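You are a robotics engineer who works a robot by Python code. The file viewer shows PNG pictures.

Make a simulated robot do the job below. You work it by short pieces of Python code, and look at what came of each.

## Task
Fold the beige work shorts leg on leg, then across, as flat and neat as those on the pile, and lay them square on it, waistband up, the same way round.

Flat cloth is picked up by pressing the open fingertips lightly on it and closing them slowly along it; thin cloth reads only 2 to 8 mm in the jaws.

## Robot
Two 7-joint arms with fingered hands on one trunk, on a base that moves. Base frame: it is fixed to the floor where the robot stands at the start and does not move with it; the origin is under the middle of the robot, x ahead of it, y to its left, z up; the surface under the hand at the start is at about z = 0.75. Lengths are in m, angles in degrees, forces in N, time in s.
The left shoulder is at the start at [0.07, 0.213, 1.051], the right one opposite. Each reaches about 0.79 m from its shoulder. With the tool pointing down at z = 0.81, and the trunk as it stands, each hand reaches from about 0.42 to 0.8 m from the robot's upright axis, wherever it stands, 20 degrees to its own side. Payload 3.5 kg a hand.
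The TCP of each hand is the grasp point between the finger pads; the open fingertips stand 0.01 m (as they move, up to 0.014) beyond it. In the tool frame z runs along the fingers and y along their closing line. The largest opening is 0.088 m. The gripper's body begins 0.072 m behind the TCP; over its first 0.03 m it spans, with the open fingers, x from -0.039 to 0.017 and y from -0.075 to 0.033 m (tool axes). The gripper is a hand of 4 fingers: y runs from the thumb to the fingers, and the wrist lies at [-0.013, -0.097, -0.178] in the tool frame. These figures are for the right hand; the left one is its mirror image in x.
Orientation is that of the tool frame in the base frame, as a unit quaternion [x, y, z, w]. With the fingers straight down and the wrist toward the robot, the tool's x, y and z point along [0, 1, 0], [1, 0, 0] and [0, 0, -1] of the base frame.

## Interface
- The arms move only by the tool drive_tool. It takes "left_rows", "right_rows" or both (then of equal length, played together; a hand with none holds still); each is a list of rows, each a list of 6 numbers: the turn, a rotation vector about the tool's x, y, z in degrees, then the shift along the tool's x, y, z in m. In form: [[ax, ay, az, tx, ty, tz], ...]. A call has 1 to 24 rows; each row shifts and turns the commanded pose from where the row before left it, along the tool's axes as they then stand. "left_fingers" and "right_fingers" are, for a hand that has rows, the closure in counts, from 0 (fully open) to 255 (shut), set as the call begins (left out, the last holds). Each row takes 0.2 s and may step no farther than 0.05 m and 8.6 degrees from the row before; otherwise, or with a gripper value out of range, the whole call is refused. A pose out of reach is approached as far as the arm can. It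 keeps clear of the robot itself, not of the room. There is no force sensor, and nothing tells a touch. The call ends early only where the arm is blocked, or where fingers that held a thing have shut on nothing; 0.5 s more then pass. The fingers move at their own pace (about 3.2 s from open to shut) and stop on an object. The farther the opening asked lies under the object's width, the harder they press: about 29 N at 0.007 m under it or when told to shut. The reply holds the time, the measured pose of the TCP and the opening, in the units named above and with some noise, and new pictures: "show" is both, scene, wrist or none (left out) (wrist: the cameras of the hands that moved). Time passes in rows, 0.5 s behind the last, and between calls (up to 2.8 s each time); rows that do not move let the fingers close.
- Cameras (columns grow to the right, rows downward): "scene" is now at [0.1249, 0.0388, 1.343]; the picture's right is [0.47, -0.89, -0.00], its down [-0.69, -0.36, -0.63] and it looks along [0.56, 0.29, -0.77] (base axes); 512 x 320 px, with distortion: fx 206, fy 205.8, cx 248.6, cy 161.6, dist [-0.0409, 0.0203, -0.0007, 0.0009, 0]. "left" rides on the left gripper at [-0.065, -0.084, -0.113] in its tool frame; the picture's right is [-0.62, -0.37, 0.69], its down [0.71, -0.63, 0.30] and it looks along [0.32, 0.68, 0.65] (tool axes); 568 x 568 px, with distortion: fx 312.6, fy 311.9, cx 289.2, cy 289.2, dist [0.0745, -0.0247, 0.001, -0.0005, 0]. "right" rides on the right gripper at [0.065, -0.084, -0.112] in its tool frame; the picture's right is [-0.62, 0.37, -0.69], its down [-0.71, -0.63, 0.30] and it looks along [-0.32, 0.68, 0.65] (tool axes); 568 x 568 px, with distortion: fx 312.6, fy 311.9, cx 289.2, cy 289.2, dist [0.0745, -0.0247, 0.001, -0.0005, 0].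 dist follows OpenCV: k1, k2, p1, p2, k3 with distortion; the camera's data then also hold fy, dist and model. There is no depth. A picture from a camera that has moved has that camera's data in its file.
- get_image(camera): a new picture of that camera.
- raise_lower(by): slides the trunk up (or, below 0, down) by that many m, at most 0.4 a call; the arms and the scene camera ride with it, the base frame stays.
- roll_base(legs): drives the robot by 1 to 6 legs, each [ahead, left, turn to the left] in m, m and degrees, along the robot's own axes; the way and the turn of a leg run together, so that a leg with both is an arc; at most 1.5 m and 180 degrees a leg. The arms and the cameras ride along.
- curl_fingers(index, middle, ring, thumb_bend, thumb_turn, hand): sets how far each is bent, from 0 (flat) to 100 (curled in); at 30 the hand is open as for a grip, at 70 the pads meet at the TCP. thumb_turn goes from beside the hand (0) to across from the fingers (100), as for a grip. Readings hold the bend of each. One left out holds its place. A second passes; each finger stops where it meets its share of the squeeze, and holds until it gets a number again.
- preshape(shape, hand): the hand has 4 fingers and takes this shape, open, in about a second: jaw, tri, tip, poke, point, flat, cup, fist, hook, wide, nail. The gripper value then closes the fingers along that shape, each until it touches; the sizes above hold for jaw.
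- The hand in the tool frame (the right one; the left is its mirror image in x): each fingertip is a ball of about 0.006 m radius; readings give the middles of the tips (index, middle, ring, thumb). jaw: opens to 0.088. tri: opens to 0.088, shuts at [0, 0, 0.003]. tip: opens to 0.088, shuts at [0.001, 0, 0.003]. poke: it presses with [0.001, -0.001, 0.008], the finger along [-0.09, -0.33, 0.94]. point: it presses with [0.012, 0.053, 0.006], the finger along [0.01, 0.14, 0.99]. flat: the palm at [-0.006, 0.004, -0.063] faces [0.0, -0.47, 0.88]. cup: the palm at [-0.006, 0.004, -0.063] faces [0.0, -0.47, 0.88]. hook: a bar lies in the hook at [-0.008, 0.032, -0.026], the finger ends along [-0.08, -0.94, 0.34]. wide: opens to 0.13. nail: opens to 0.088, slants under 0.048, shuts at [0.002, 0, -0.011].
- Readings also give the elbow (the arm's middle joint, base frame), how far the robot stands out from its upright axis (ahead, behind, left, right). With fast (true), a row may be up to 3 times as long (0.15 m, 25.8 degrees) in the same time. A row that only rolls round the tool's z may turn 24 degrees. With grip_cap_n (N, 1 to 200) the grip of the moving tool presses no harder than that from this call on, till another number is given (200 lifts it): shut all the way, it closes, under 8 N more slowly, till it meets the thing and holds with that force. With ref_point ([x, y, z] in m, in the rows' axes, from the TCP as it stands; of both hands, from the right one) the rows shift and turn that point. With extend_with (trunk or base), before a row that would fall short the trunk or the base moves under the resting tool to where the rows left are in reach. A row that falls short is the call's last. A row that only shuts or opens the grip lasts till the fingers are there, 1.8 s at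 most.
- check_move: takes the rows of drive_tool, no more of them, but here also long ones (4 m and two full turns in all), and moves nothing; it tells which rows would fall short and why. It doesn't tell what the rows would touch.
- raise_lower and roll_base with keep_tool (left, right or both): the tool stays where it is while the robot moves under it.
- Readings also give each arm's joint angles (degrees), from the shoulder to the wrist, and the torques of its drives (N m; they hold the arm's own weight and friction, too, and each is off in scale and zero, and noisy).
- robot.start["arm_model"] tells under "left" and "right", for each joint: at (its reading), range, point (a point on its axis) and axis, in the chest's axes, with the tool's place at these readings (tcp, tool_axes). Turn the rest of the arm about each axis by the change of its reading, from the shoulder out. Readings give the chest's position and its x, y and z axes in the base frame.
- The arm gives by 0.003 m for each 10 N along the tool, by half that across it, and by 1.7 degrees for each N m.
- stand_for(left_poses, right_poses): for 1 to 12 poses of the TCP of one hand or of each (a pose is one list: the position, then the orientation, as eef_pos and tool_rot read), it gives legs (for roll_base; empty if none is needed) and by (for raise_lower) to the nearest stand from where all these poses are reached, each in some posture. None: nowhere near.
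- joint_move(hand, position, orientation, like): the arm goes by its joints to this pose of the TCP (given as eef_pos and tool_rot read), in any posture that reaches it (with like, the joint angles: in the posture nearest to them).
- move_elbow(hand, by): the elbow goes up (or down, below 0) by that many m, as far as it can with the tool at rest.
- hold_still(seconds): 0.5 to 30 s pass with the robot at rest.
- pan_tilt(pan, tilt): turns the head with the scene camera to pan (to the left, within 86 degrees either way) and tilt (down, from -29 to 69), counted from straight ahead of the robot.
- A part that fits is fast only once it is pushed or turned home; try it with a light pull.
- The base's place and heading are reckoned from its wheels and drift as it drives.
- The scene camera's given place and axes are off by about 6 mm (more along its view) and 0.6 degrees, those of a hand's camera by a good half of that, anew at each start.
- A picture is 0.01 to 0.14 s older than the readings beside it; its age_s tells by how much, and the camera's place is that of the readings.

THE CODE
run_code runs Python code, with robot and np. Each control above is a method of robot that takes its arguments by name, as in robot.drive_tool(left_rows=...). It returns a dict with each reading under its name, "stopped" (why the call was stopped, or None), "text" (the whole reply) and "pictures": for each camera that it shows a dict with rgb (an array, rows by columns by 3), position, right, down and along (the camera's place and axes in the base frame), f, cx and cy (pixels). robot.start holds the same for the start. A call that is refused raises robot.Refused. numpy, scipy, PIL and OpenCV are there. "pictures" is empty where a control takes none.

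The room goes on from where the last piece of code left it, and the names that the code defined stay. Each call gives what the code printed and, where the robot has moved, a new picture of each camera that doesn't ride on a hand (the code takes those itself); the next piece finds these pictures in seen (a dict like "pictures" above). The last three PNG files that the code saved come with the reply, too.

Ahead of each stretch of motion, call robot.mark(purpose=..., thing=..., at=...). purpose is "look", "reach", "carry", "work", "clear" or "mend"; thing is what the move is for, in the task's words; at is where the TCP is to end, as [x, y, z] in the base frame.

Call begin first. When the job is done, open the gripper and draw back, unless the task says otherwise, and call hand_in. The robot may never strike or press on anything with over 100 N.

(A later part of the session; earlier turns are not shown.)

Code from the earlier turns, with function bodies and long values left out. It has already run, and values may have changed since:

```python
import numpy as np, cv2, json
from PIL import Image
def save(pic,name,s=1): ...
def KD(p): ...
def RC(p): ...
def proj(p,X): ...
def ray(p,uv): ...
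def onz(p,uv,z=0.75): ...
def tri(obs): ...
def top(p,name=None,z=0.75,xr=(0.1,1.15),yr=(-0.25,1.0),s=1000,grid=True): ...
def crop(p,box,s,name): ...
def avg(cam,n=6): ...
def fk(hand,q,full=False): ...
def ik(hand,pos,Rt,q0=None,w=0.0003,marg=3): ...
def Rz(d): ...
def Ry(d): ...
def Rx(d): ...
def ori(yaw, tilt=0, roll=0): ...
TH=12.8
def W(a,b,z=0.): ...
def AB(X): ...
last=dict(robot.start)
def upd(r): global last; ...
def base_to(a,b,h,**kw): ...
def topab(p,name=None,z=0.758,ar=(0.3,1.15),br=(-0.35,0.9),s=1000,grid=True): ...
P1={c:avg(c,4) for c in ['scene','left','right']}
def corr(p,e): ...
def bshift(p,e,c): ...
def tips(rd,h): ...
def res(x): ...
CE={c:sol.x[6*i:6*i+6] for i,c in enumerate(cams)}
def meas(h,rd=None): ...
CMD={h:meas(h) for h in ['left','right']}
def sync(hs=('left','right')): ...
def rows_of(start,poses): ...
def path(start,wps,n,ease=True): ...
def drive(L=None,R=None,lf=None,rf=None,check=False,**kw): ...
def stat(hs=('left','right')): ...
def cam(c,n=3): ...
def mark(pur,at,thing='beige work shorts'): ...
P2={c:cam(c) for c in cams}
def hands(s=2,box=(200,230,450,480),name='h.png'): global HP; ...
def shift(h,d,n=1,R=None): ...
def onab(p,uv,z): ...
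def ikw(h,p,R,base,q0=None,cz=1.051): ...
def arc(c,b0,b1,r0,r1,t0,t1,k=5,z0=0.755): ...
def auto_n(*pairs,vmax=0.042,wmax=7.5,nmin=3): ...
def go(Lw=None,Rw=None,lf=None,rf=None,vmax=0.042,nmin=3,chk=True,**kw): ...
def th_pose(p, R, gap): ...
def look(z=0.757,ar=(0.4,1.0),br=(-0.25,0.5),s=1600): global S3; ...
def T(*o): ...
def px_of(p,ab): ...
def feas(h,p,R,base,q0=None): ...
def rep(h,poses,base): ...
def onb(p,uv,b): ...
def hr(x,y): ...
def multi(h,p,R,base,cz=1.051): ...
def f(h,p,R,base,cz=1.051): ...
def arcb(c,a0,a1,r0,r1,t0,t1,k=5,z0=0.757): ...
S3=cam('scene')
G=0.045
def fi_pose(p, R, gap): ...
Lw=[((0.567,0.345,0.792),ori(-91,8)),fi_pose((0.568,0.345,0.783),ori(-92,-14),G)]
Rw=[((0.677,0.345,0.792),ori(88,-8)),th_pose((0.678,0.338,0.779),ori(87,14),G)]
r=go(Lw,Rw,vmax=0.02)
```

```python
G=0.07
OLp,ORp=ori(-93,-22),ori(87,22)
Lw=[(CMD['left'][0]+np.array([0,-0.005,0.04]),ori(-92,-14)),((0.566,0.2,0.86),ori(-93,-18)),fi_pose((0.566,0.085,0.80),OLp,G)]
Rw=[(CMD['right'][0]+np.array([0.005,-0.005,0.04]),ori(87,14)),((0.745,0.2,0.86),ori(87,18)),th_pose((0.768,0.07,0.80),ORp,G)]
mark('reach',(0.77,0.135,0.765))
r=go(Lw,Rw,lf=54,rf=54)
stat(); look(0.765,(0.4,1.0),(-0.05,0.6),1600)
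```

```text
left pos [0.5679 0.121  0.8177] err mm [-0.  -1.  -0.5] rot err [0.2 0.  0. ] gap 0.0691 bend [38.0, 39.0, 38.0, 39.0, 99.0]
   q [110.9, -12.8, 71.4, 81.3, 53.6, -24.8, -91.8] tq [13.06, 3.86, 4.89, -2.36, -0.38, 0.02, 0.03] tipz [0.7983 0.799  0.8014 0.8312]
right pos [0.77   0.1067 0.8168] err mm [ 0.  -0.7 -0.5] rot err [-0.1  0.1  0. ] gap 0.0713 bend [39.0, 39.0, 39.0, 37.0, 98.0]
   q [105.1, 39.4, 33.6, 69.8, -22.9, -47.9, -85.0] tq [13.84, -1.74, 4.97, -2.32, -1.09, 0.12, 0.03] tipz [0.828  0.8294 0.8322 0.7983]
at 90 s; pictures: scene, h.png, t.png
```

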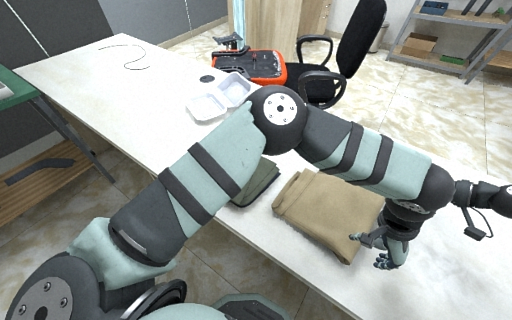

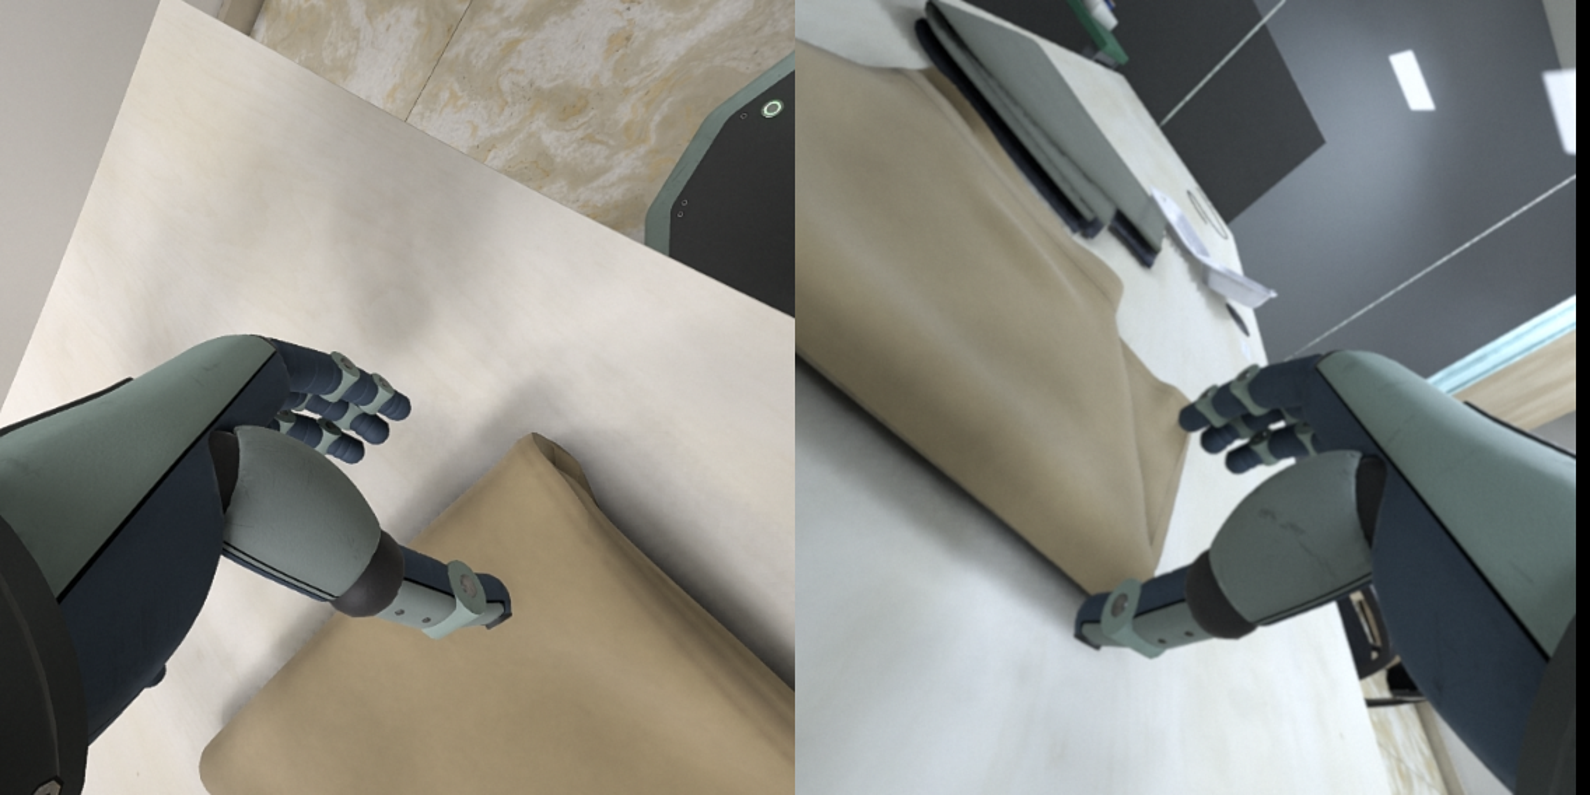

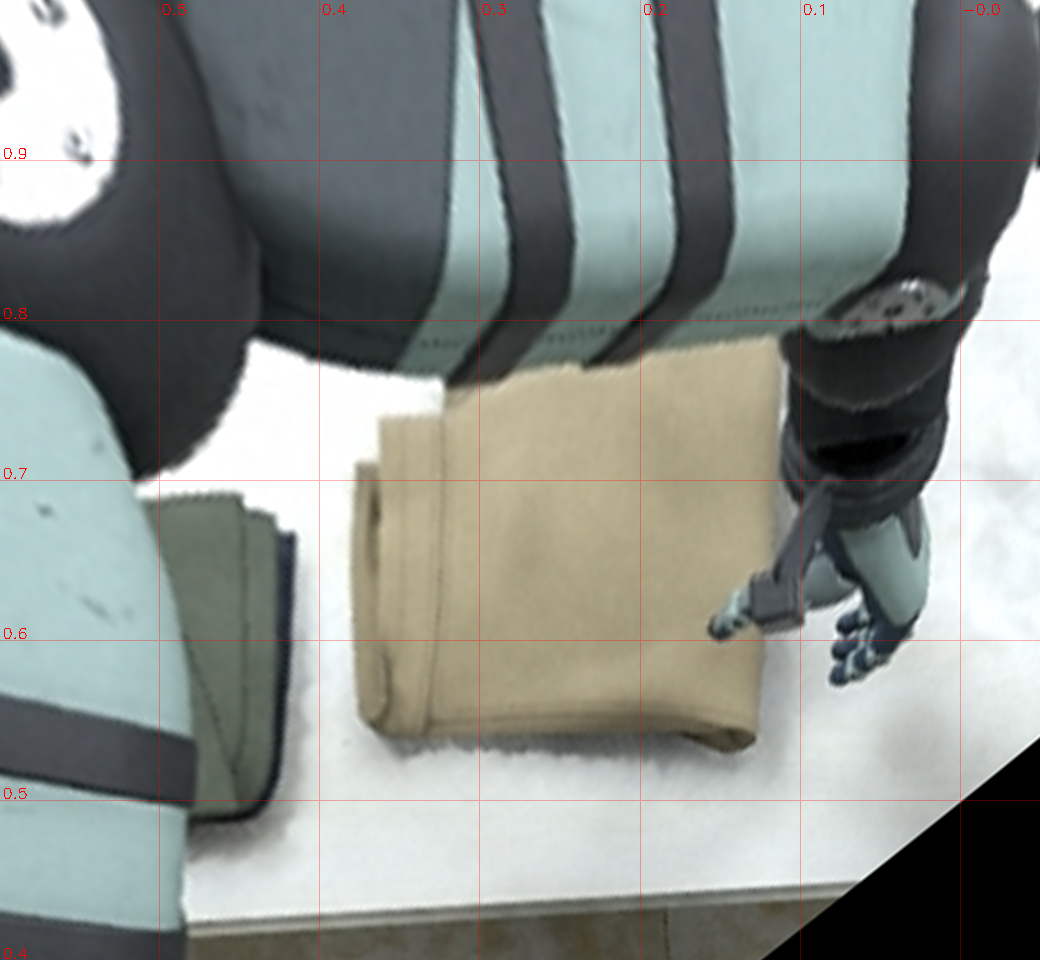

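```python
def hl(x,y): return (x/1.4,y/1.4)
print(AB(HP['left']['position']),AB(HP['right']['position']),AB(S3['position']))
for z in [0.755,0.76,0.765,0.77,0.775]:
    print(z,'L',onab(HP['left'],[hl(532,432),hl(410,533),hl(330,615),hl(230,718),hl(200,765)],z)[:,:2].round(3).tolist())
    print('    R',onab(HP['right'],[hr(797,353),hr(950,478),hr(1085,593)],z)[:,:2].round(3).tolist())
print('near corner',T((HP['left'],hl(532,433)),(S3,px_of(S3,(0.541,0.127,0.765)))))
crop(HP['left'],(330,270,470,410),6,'a.png'); crop(S3,(260,160,400,275),8,'b.png')
```

```text
[0.504  0.1603 0.9558] [ 0.6991 -0.0072  0.893 ] [0.2902 0.2502 1.32  ]
0.755 L [[0.539, 0.125], [0.62, 0.114], [0.693, 0.11], [0.802, 0.105], [0.847, 0.11]]
    R [[0.664, 0.12], [0.724, 0.115], [0.795, 0.11]]
0.76 L [[0.538, 0.126], [0.618, 0.115], [0.688, 0.112], [0.795, 0.106], [0.838, 0.111]]
    R [[0.665, 0.115], [0.723, 0.111], [0.792, 0.106]]
0.765 L [[0.537, 0.126], [0.615, 0.116], [0.683, 0.113], [0.787, 0.108], [0.829, 0.113]]
    R [[0.667, 0.111], [0.722, 0.107], [0.788, 0.102]]
0.77 L [[0.537, 0.127], [0.612, 0.117], [0.679, 0.114], [0.78, 0.109], [0.821, 0.114]]
    R [[0.668, 0.106], [0.721, 0.102], [0.785, 0.097]]
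0.775 L [[0.536, 0.128], [0.609, 0.118], [0.674, 0.115], [0.772, 0.111], [0.812, 0.115]]
    R [[0.669, 0.101], [0.72, 0.098], [0.781, 0.093]]
near corner (array([0.5358, 0.1291, 0.7765]), array([0.0004, 0.0004]))
at 90 s; pictures: a.png, b.png
```

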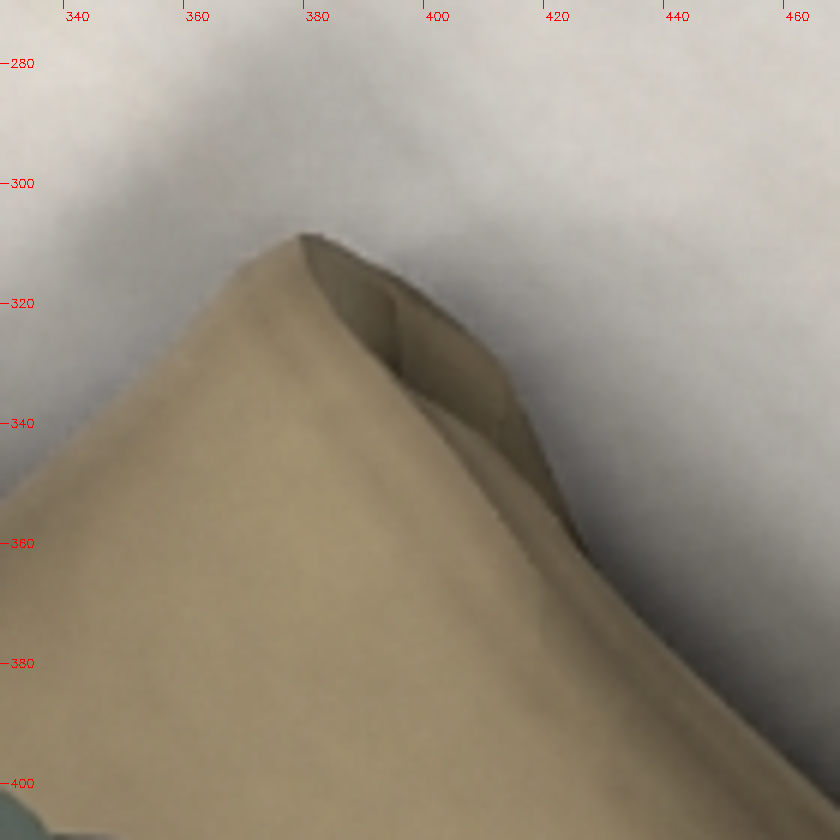

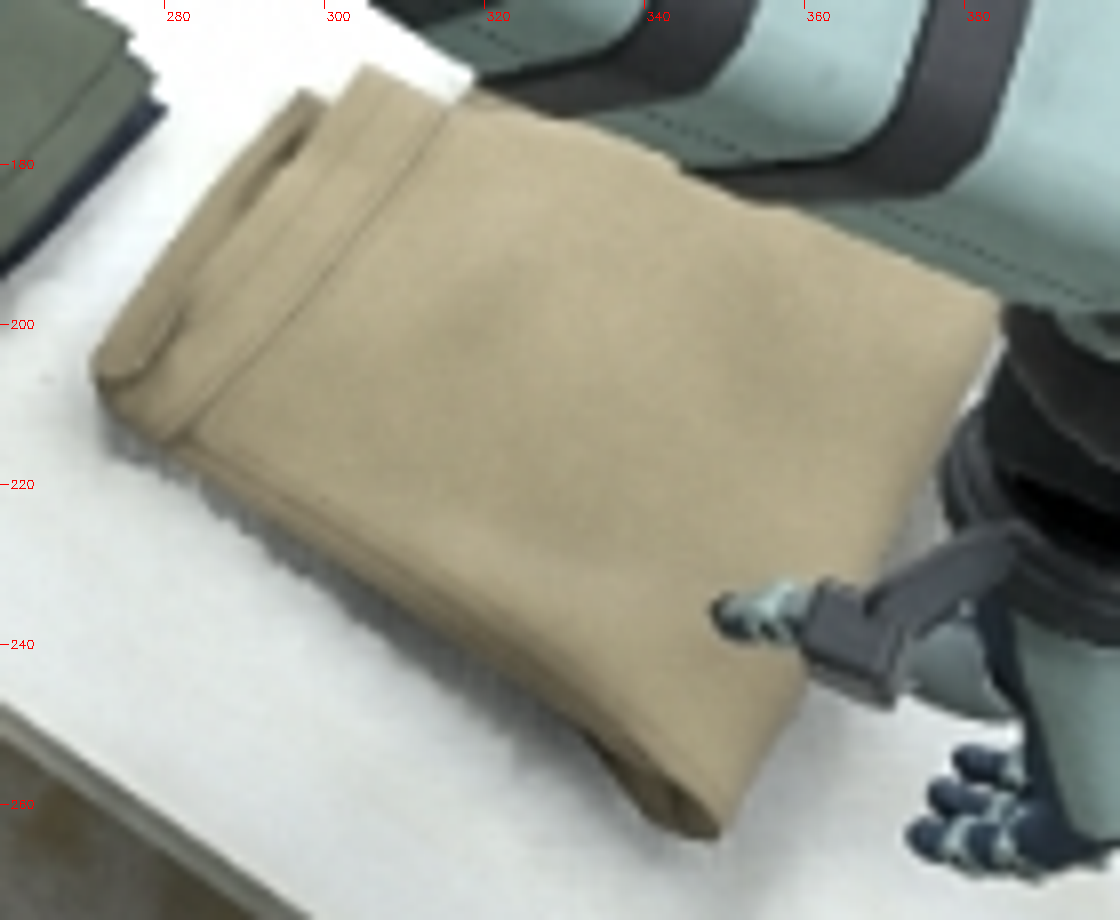

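```python
G=0.052
Lw=[fi_pose((0.566,0.093,0.765),OLp,G),fi_pose((0.566,0.104,0.7565),OLp,G),fi_pose((0.567,0.121,0.7555),OLp,G)]
Rw=[th_pose((0.768,0.079,0.765),ORp,G),th_pose((0.768,0.090,0.7565),ORp,G),th_pose((0.769,0.105,0.7555),ORp,G)]
print(Lw[-1][0],Rw[-1][0])
mark('reach',Rw[-1][0])
r=go(Lw,Rw,lf=106,rf=106,vmax=0.016)
stat(); look(0.765,(0.4,1.0),(-0.05,0.6),1600)
```

```text
[0.5685 0.1497 0.7703] [0.7705 0.1341 0.7694]
left pos [0.5674 0.1477 0.7717] err mm [-1.1 -2.   1.4] rot err [-0. -0.  0.] gap 0.0504 bend [47.0, 46.0, 47.0, 48.0, 100.0]
   q [106.3, -9.1, 66.4, 85.5, 49.1, -19.4, -93.2] tq [12.84, 2.65, 3.82, -1.94, 0.12, 0.05, -0.05] tipz [0.7572 0.7562 0.7592 0.7815]
right pos [0.7704 0.1329 0.7701] err mm [-0.1 -1.1  0.7] rot err [-0.2  0.1  0. ] gap 0.0533 bend [46.0, 47.0, 46.0, 45.0, 99.0]
   q [96.7, 34.9, 35.9, 64.8, -25.0, -44.6, -85.6] tq [13.82, -0.72, 3.89, -1.45, -0.79, 0.1, 0.06] tipz [0.7789 0.7791 0.7822 0.7553]
at 91 s; pictures: scene, h.png, t.png
```

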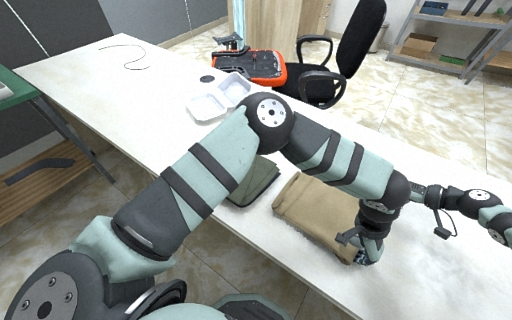

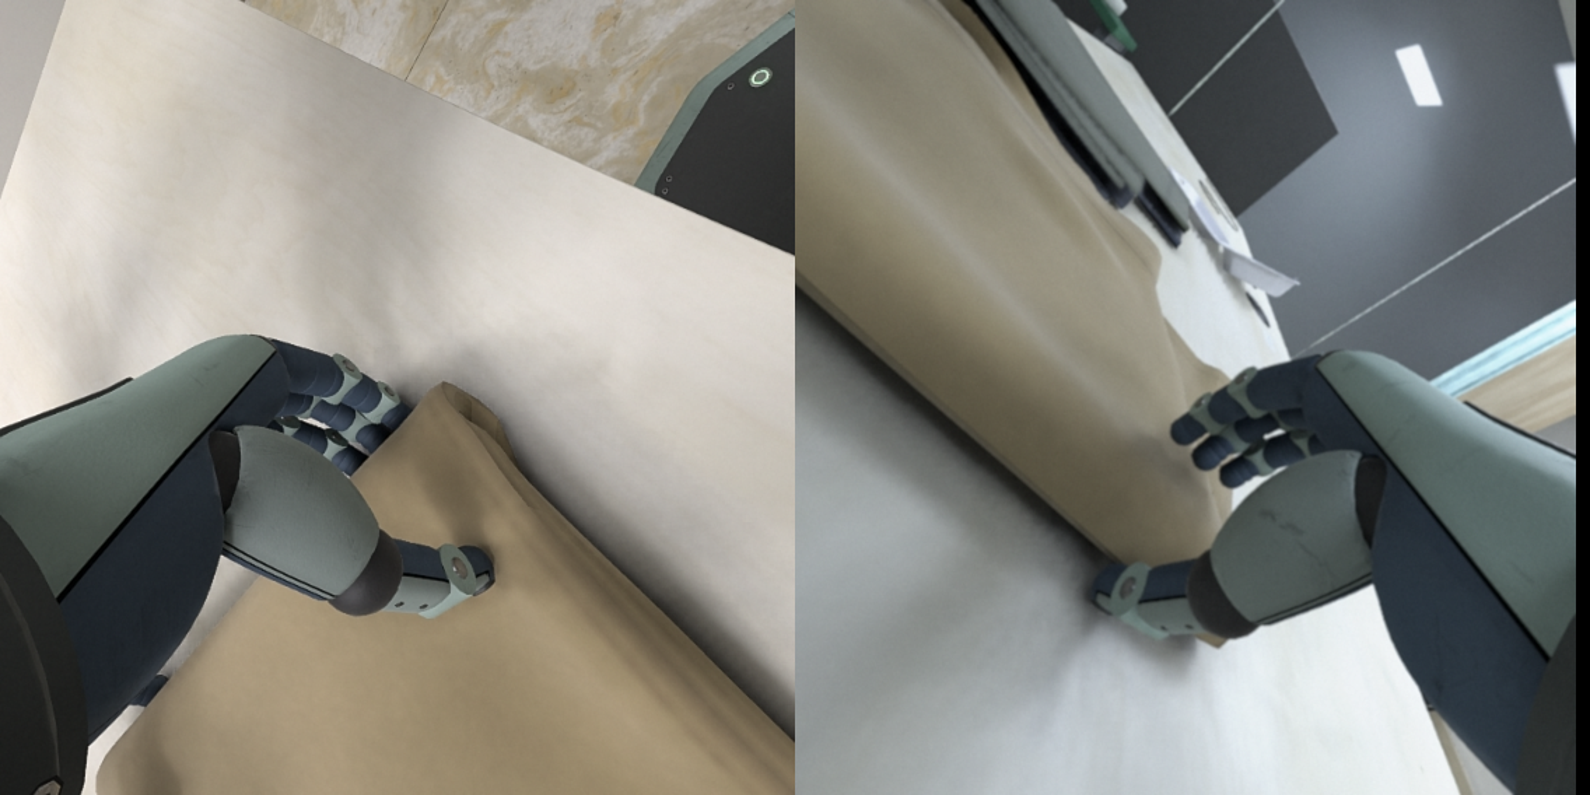

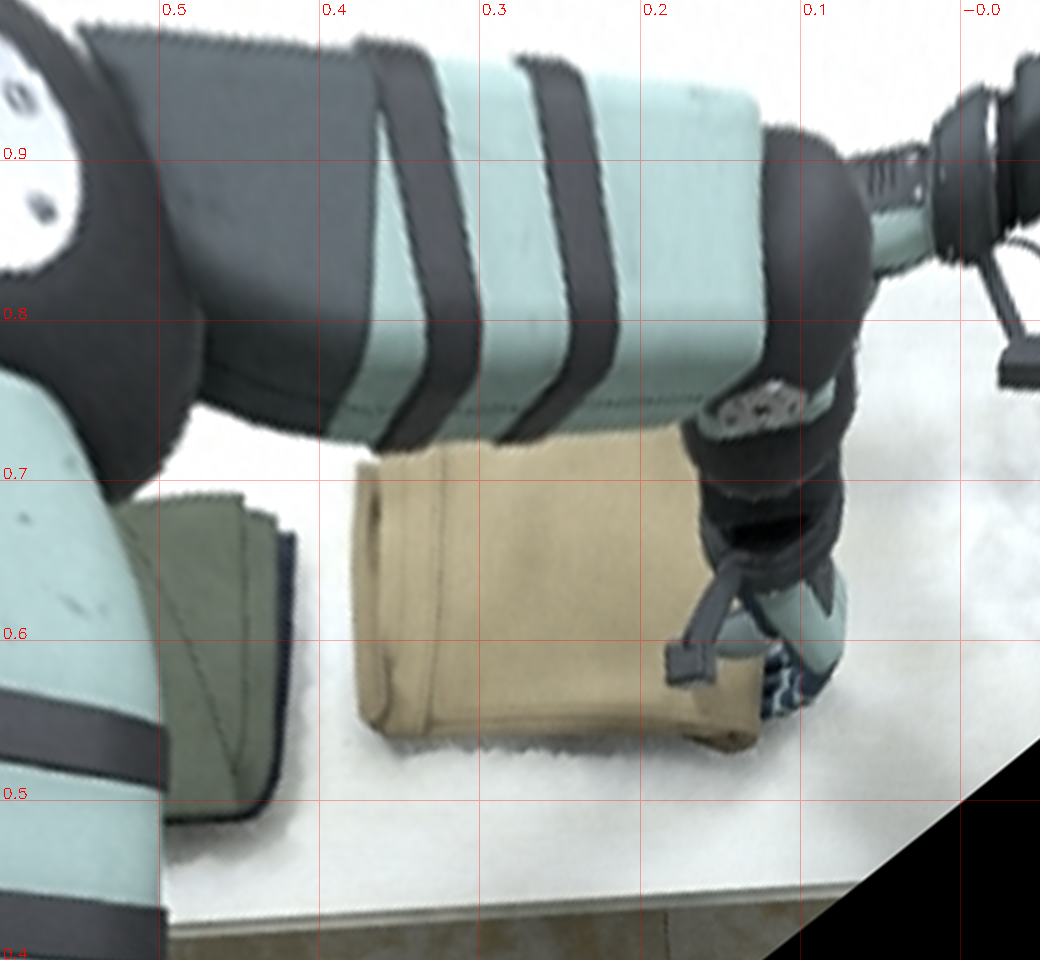

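```python
mark('work',(0.77,0.138,0.763))
Lp=path(CMD['left'],[(CMD['left'][0]+np.array([0,0.002,-0.007]),OLp)],7,ease=False)
Rp=path(CMD['right'],[(CMD['right'][0]+np.array([0,0.003,-0.008]),ORp)],7,ease=False)
Lp+= [Lp[-1]]*3; Rp+=[Rp[-1]]*3
r=drive(Lp,Rp,lf=255,rf=255)
print(r['t'],last['left_fingertips'],last['right_fingertips']); stat(); look(0.765,(0.4,1.0),(-0.05,0.6),1600)
```

```text
93.9 [[-0.0054, 0.0042, 0.0046], [0.0107, 0.0011, 0.004], [0.023, -0.0002, 0.0009], [0.0012, -0.0177, 0.0034]] [[0.0059, 0.0042, 0.0046], [-0.0105, 0.003, 0.0057], [-0.0226, 0.0009, -0.0001], [0.0011, -0.0208, 0.0034]]
left pos [0.5678 0.1502 0.7647] err mm [-0.7 -1.5  1.4] rot err [0.3 0.  0. ] gap 0.0 bend [70.0, 71.0, 71.0, 68.0, 100.0]
   q [105.6, -9.3, 65.6, 85.1, 48.8, -19.0, -93.6] tq [13.05, 2.08, 4.19, -1.7, 0.15, -0.19, 0.07] tipz [0.7589 0.7606 0.7639 0.7683]
right pos [0.7707 0.138  0.7665] err mm [0.2 0.9 5.1] rot err [ 0.1 -0.1  0.1] gap 0.0022 bend [67.0, 70.0, 72.0, 60.0, 100.0]
   q [95.6, 34.2, 36.5, 63.8, -25.5, -44.5, -85.6] tq [10.78, 0.76, 1.34, -2.31, 0.3, 0.21, 0.01] tipz [0.7638 0.7624 0.767  0.7555]
at 95 s; pictures: scene, h.png, t.png
```

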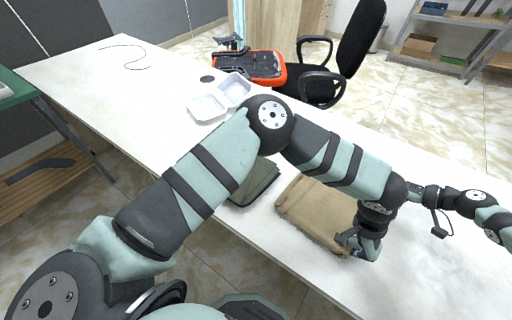

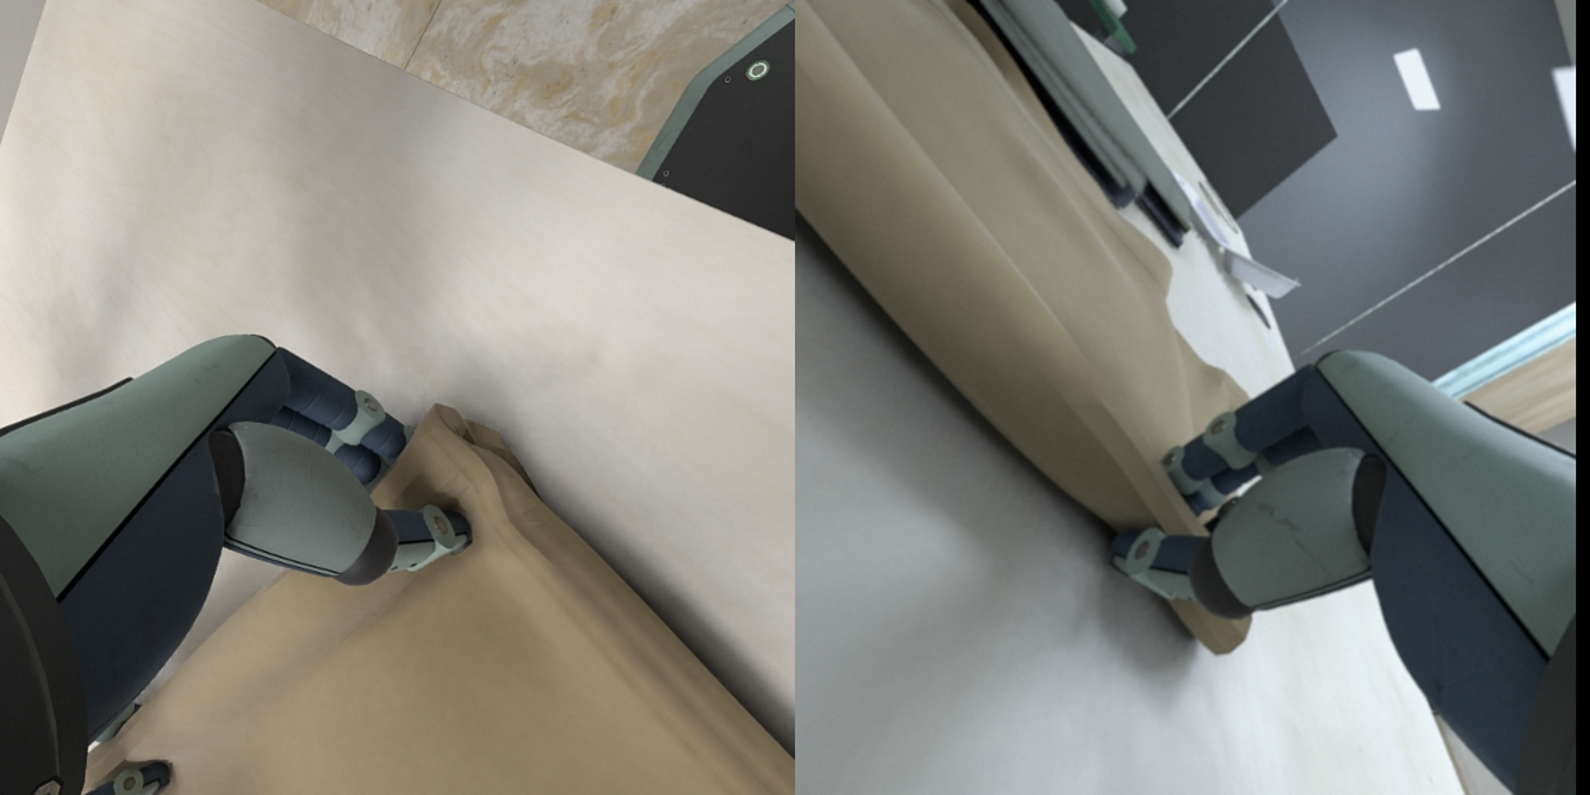

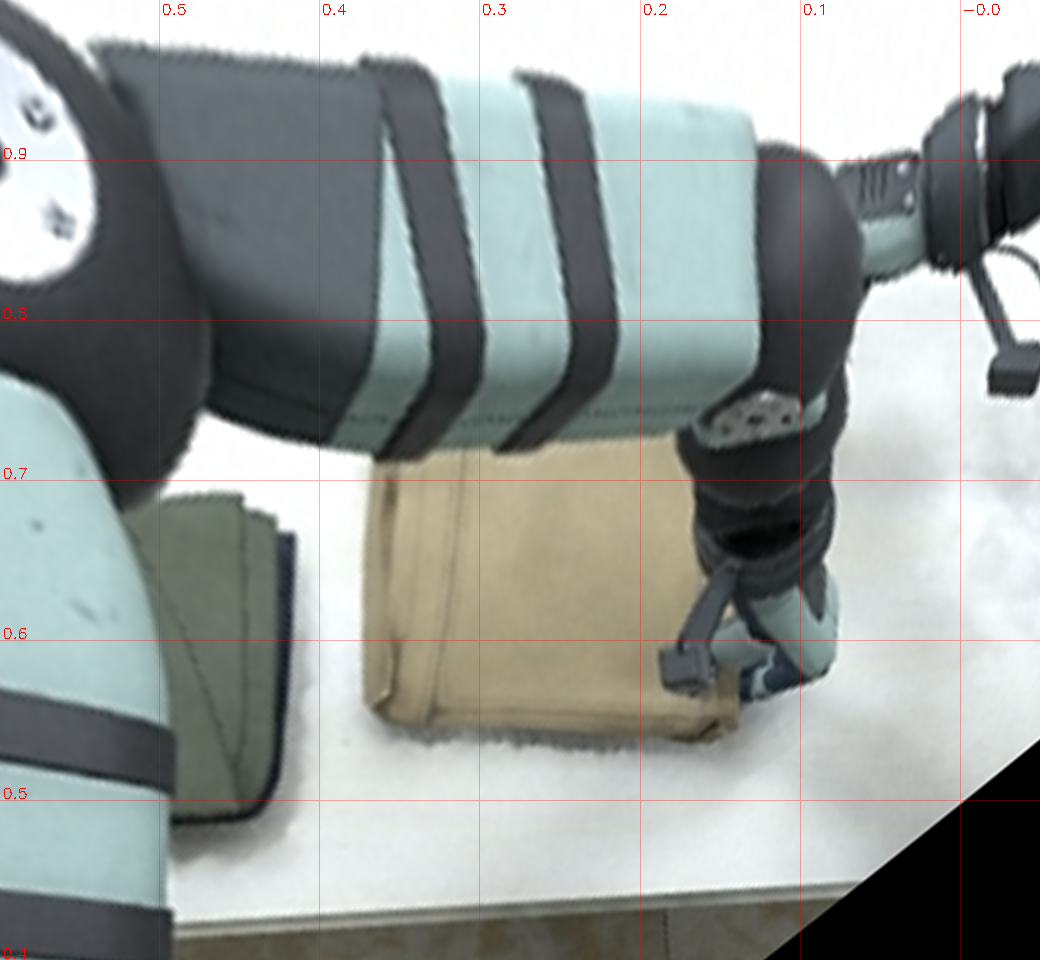

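```python
mark('carry',(0.77,0.165,0.86))
Lw=[((0.5685,0.153,0.785),OLp),((0.569,0.177,0.86),ori(-93,-20))]
Rw=[((0.7705,0.139,0.785),ORp),((0.771,0.163,0.86),ori(87,20))]
r=go(Lw,Rw,vmax=0.02)
print(last['left_fingertips'],last['right_fingertips']); stat(); hands(1.4,(0,0,568,568)); S3=cam('scene'); crop(S3,(230,130,430,290),6,'s.png')
```

```text
[[-0.0042, 0.0013, 0.0018], [0.0102, 0.0001, 0.004], [0.023, -0.0002, 0.0009], [0.0014, -0.0148, 0.0023]] [[0.0067, 0.002, 0.0039], [-0.0086, 0.0016, 0.0047], [-0.0242, 0.0002, 0.0008], [0.0019, -0.0143, 0.0018]]
left pos [0.5691 0.1763 0.8599] err mm [ 0.1 -0.7 -0.1] rot err [ 0.5 -0.  -0.1] gap 0.0 bend [70.0, 71.0, 71.0, 64.0, 100.0]
   q [116.2, -0.5, 73.2, 91.9, 53.7, -27.4, -92.9] tq [14.14, 2.84, 5.43, -2.3, -0.36, -0.07, 0.1] tipz [0.8578 0.8561 0.8591 0.8629]
right pos [0.7714 0.1625 0.8594] err mm [ 0.4 -0.5 -0.6] rot err [-0.1  0.3  0. ] gap 0.0 bend [69.0, 71.0, 71.0, 63.0, 100.0]
   q [111.0, 34.1, 36.6, 73.3, -15.4, -44.1, -81.9] tq [13.95, -1.2, 5.23, -3.44, -1.3, 0.1, 0.11] tipz [0.8564 0.8555 0.8586 0.8528]
at 98 s; pictures: scene, h.png, s.png
```

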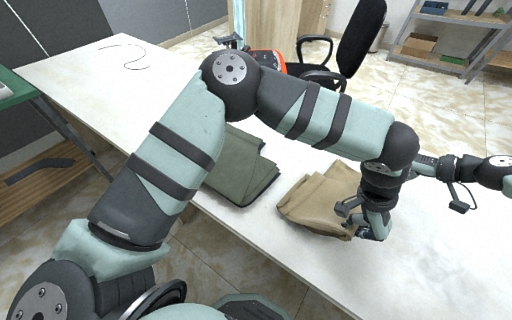

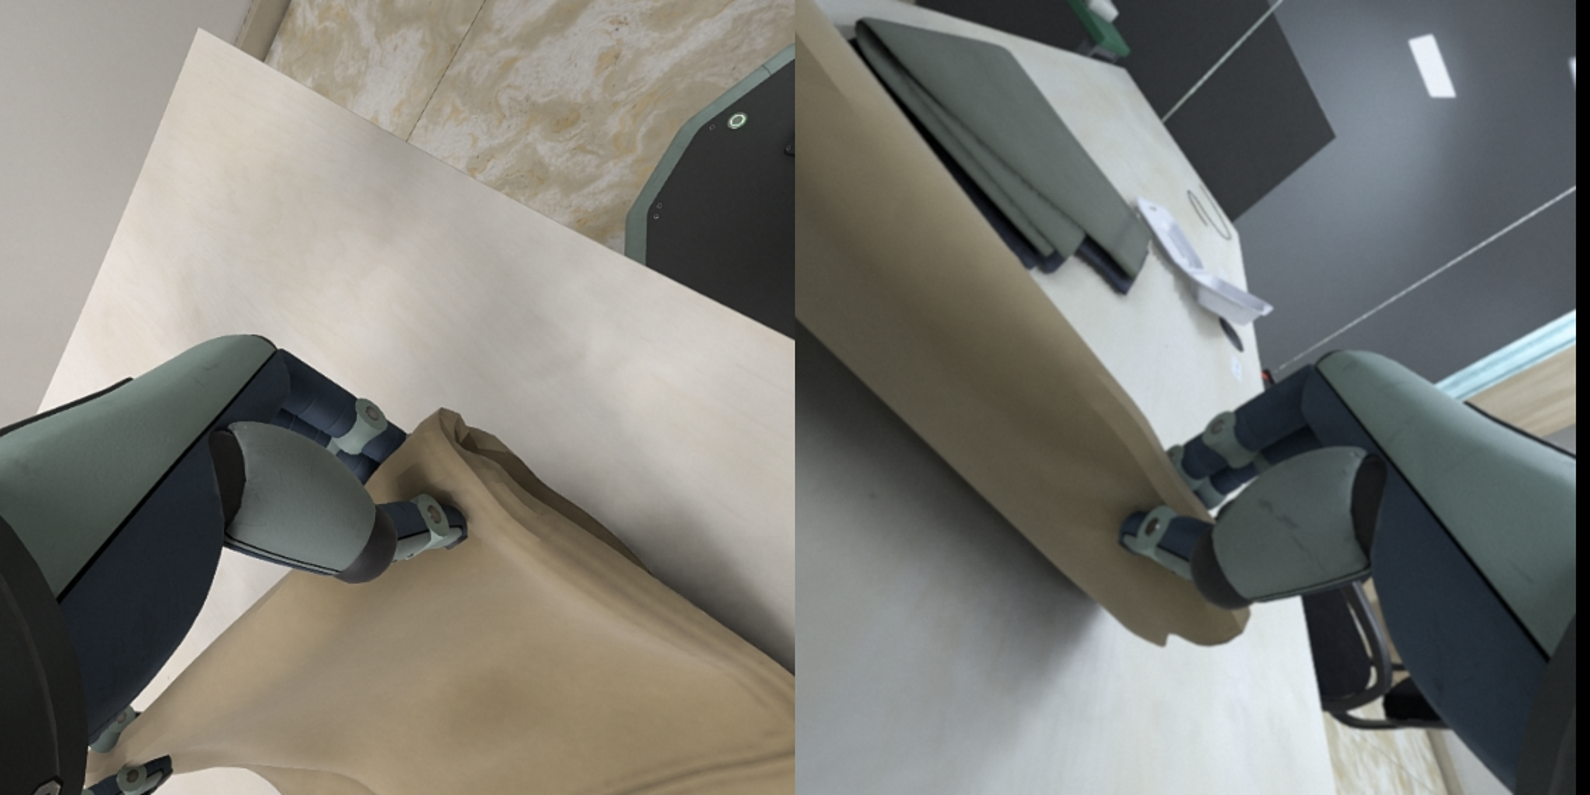

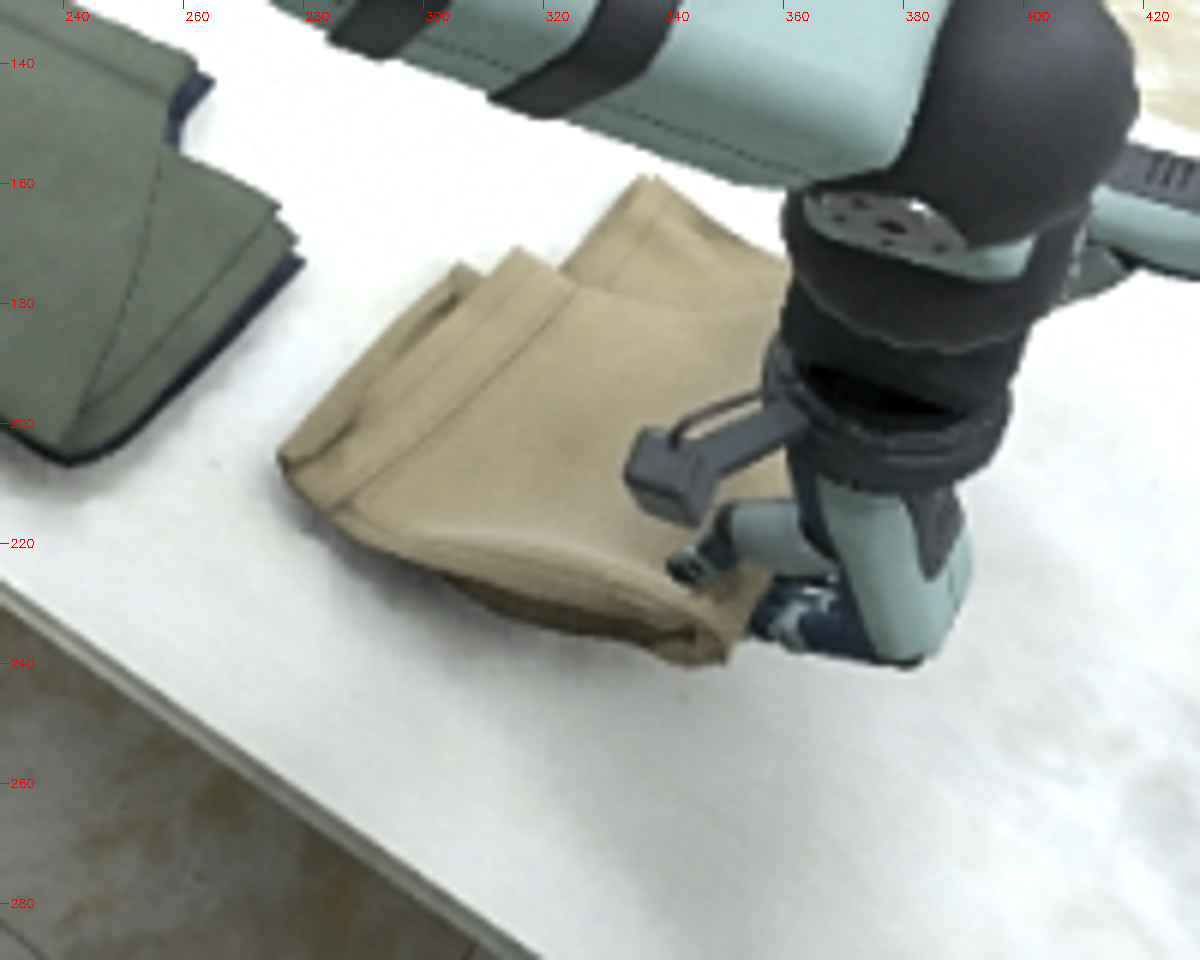

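```python
def pair(c,psi,t):
    c=np.array(c,float); o=Rz(psi-87)@np.array([0.101,-0.007,0])
    return (c-o,ori(psi-180,-t)),(c+o,ori(psi,t))
BASE2=(0.10,0.80,-28)
ca=np.array([0.70,0.62,1.035])
b1=np.r_[AB([*last['robot x, y, heading'][:2],0])[:2],last['robot x, y, heading'][2]-TH]
rel=(ca-np.array([BASE2[0],BASE2[1],0]))@Rz(BASE2[2]); c1=Rz(b1[2])@rel+np.array([b1[0],b1[1],0]); psi1=2.3-BASE2[2]+b1[2]
print(b1,rel,c1,psi1)
wp=[pair((0.671,0.215,0.94),87,20),pair((0.675,0.275,1.005),85,20),pair((0.695,0.34,1.035),68,20),pair(c1,psi1,20)]
Lw=[w[0] for w in wp]; Rw=[w[1] for w in wp]
n=auto_n(('left',Lw),('right',Rw),vmax=0.034); print(n)
r=drive(path(CMD['left'],Lw,n),path(CMD['right'],Rw,n),check=True)
for c in [(0.70,0.62,1.035),(0.69,0.62,0.99),(0.59,0.615,0.935),(0.515,0.612,0.79)]:
    l,r_=pair(c,2.3,20); print(c,f('left',*l,BASE2),f('right',*r_,BASE2))
print('trolley foot',onab(P2['scene'],[(104,175),(0,222)],0.0),'left panel',onab(corr(P1['scene'],CE['scene']),[(182,198)],0.0))
print('box',onab(S3,[(197,124),(188,108),(222,112),(253,90)],0.77))
```

```text
[ 0.1618  0.1823 10.7   ] [0.6143 0.1228 1.035 ] [0.7426 0.417  1.035 ] 41.0
21
every row is in reach
left fingertips at the last pose, as now bent (base frame): [[0.546, 0.635, 1.033], [0.559, 0.627, 1.032], [0.569, 0.618, 1.035], [0.56, 0.643, 1.038]]
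right fingertips at the last pose, as now bent (base frame): [[0.71, 0.516, 1.032], [0.722, 0.507, 1.031], [0.732, 0.496, 1.034], [0.703, 0.501, 1.028]]
(0.7, 0.62, 1.035) ok(5,47,-99,-136) ok(6,69,-8,-37)
(0.69, 0.62, 0.99) ok(5,59,-89,-143) ok(8,76,0,-38)
(0.59, 0.615, 0.935) ok(10,91,-66,-155) ok(24,107,18,-39)
(0.515, 0.612, 0.79) ok(18,107,-34,-151) ok(28,120,40,-57)
trolley foot [[ 0.3066  1.6061  0.    ]
 [-0.2808  1.8962  0.    ]] left panel [[0.4356 0.921  0.    ]]
box [[0.6592 0.8108 0.77  ]
 [0.7069 0.9209 0.77  ]
 [0.7783 0.7843 0.77  ]
 [0.9934 0.7835 0.77  ]]
at 101 s; pictures: scene
```

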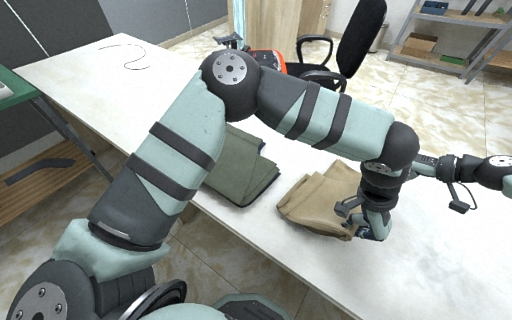

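```python
mark('carry',(0.69,0.52,1.035))
r=drive(path(CMD['left'],Lw,24),path(CMD['right'],Rw,24))
print(last['left_fingertips'],last['right_fingertips']); stat(); hands(1.4,(0,0,568,568)); S3=cam('scene'); save(S3,'s.png',2.5)
```

```text
[[-0.0052, 0.0026, 0.0031], [0.0102, 0.0001, 0.004], [0.0229, -0.0016, 0.0001], [-0.0003, -0.0139, 0.003]] [[0.0067, 0.002, 0.0039], [-0.0086, 0.0016, 0.0047], [-0.0242, 0.0002, 0.0008], [0.001, -0.0149, 0.0019]]
left pos [0.6767 0.4939 1.0357] err mm [-0.7 -0.5  0.7] rot err [ 0.  -0.2 -0. ] gap 0.0 bend [70.0, 71.0, 72.0, 65.0, 100.0]
   q [136.3, 3.6, 8.8, 53.2, 8.1, -97.2, -152.8] tq [16.84, -0.14, 0.53, -5.64, 0.04, -0.23, 0.07] tipz [1.0319 1.0319 1.0362 1.0377]
right pos [0.8078 0.3393 1.0352] err mm [ 0.1 -0.2  0.2] rot err [ 0.2 -0.1  0.1] gap 0.0 bend [69.0, 71.0, 71.0, 63.0, 100.0]
   q [131.5, 5.9, 48.3, 72.9, 21.7, -7.7, -34.5] tq [14.32, 3.5, 3.67, -4.91, -0.59, 0.79, 0.1] tipz [1.0322 1.0313 1.0345 1.0283]
at 108 s; pictures: scene, h.png, s.png
```

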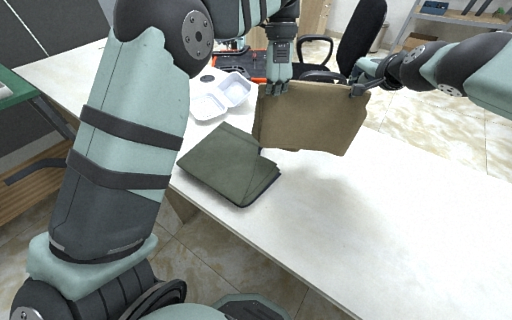

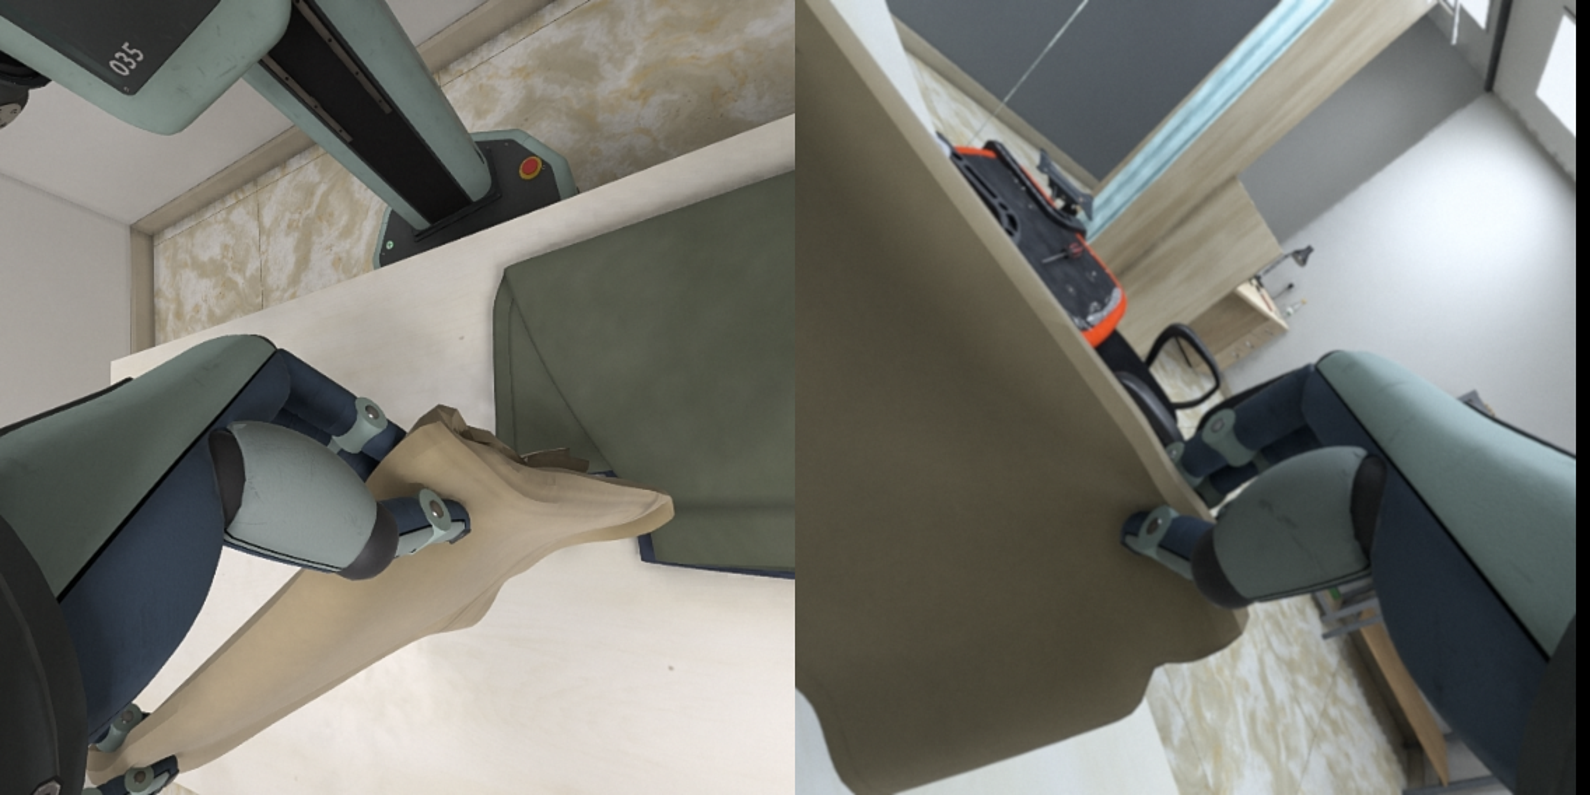

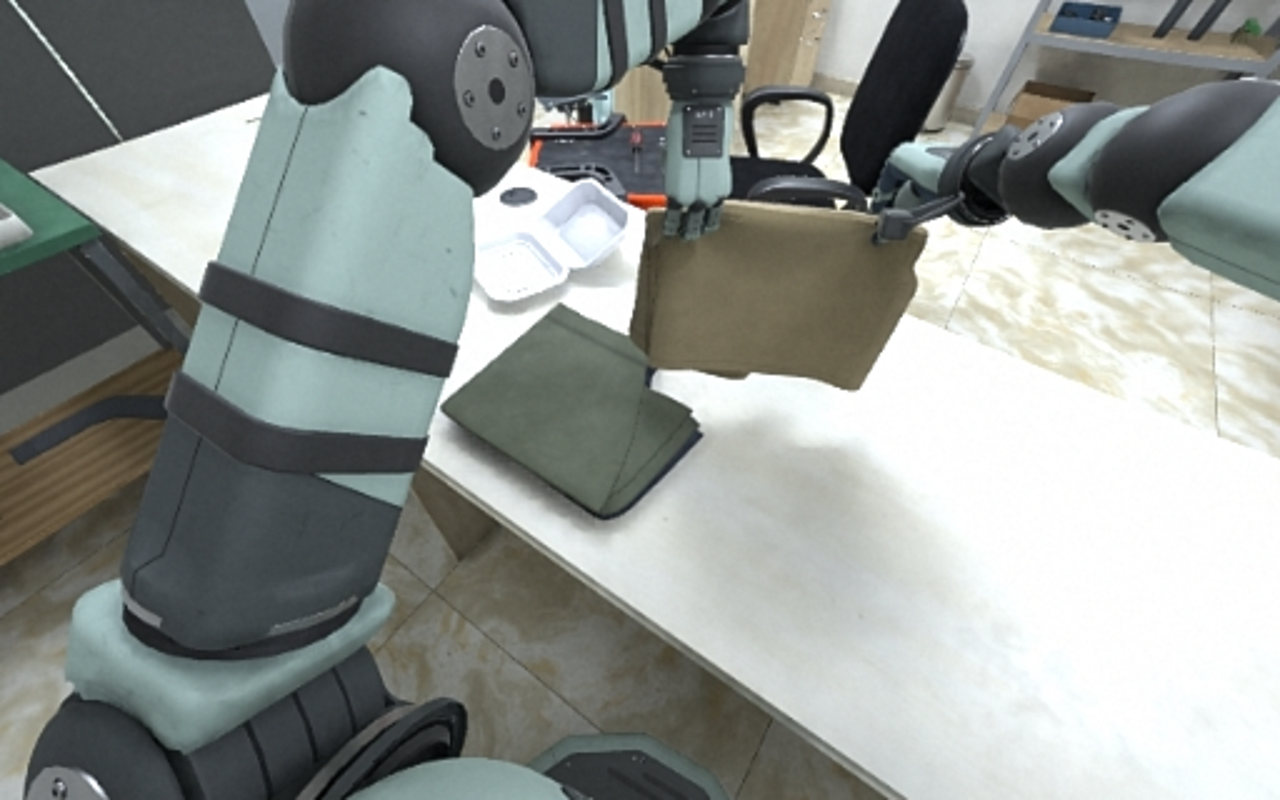

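```python
HPb=dict(HP)
mark('carry',(0.70,0.52,1.035))
r=base_to(*BASE2)
print(r['stopped'],last['robot x, y, heading'],AB([*last['robot x, y, heading'][:2],0])); sync(); stat()
hands(1.4,(0,0,568,568)); S3=cam('scene')
a=topab(HP['left'],None,0.775,(0.4,0.85),(0.35,0.85),1500); b=topab(S3,None,0.775,(0.4,0.85),(0.35,0.85),1500)
Image.fromarray(np.hstack([a,b])).save('t.png'); save(S3,'s.png',2.5)
```

```text
None [-0.0814, 0.8173, -15.3] [0.1017 0.815  0.    ]
left pos [0.698  0.7363 1.036 ] err mm [0. 0. 0.] rot err [0. 0. 0.] gap 0.0 bend [70.0, 71.0, 72.0, 65.0, 100.0]
   q [136.1, 3.5, 8.7, 52.9, 8.0, -97.5, -152.8] tq [16.49, 0.96, 0.41, -5.79, 0.07, -0.29, 0.09] tipz [1.0322 1.0322 1.0365 1.0373]
right pos [0.7025 0.5337 1.035 ] err mm [0. 0. 0.] rot err [0. 0. 0.] gap 0.0 bend [69.0, 71.0, 71.0, 63.0, 100.0]
   q [131.6, 6.0, 48.3, 73.2, 21.7, -7.6, -34.4] tq [14.14, 3.26, 3.26, -5.59, -0.44, 0.84, 0.03] tipz [1.032  1.0311 1.0343 1.0286]
at 112 s; pictures: scene, h.png, t.png, s.png
```

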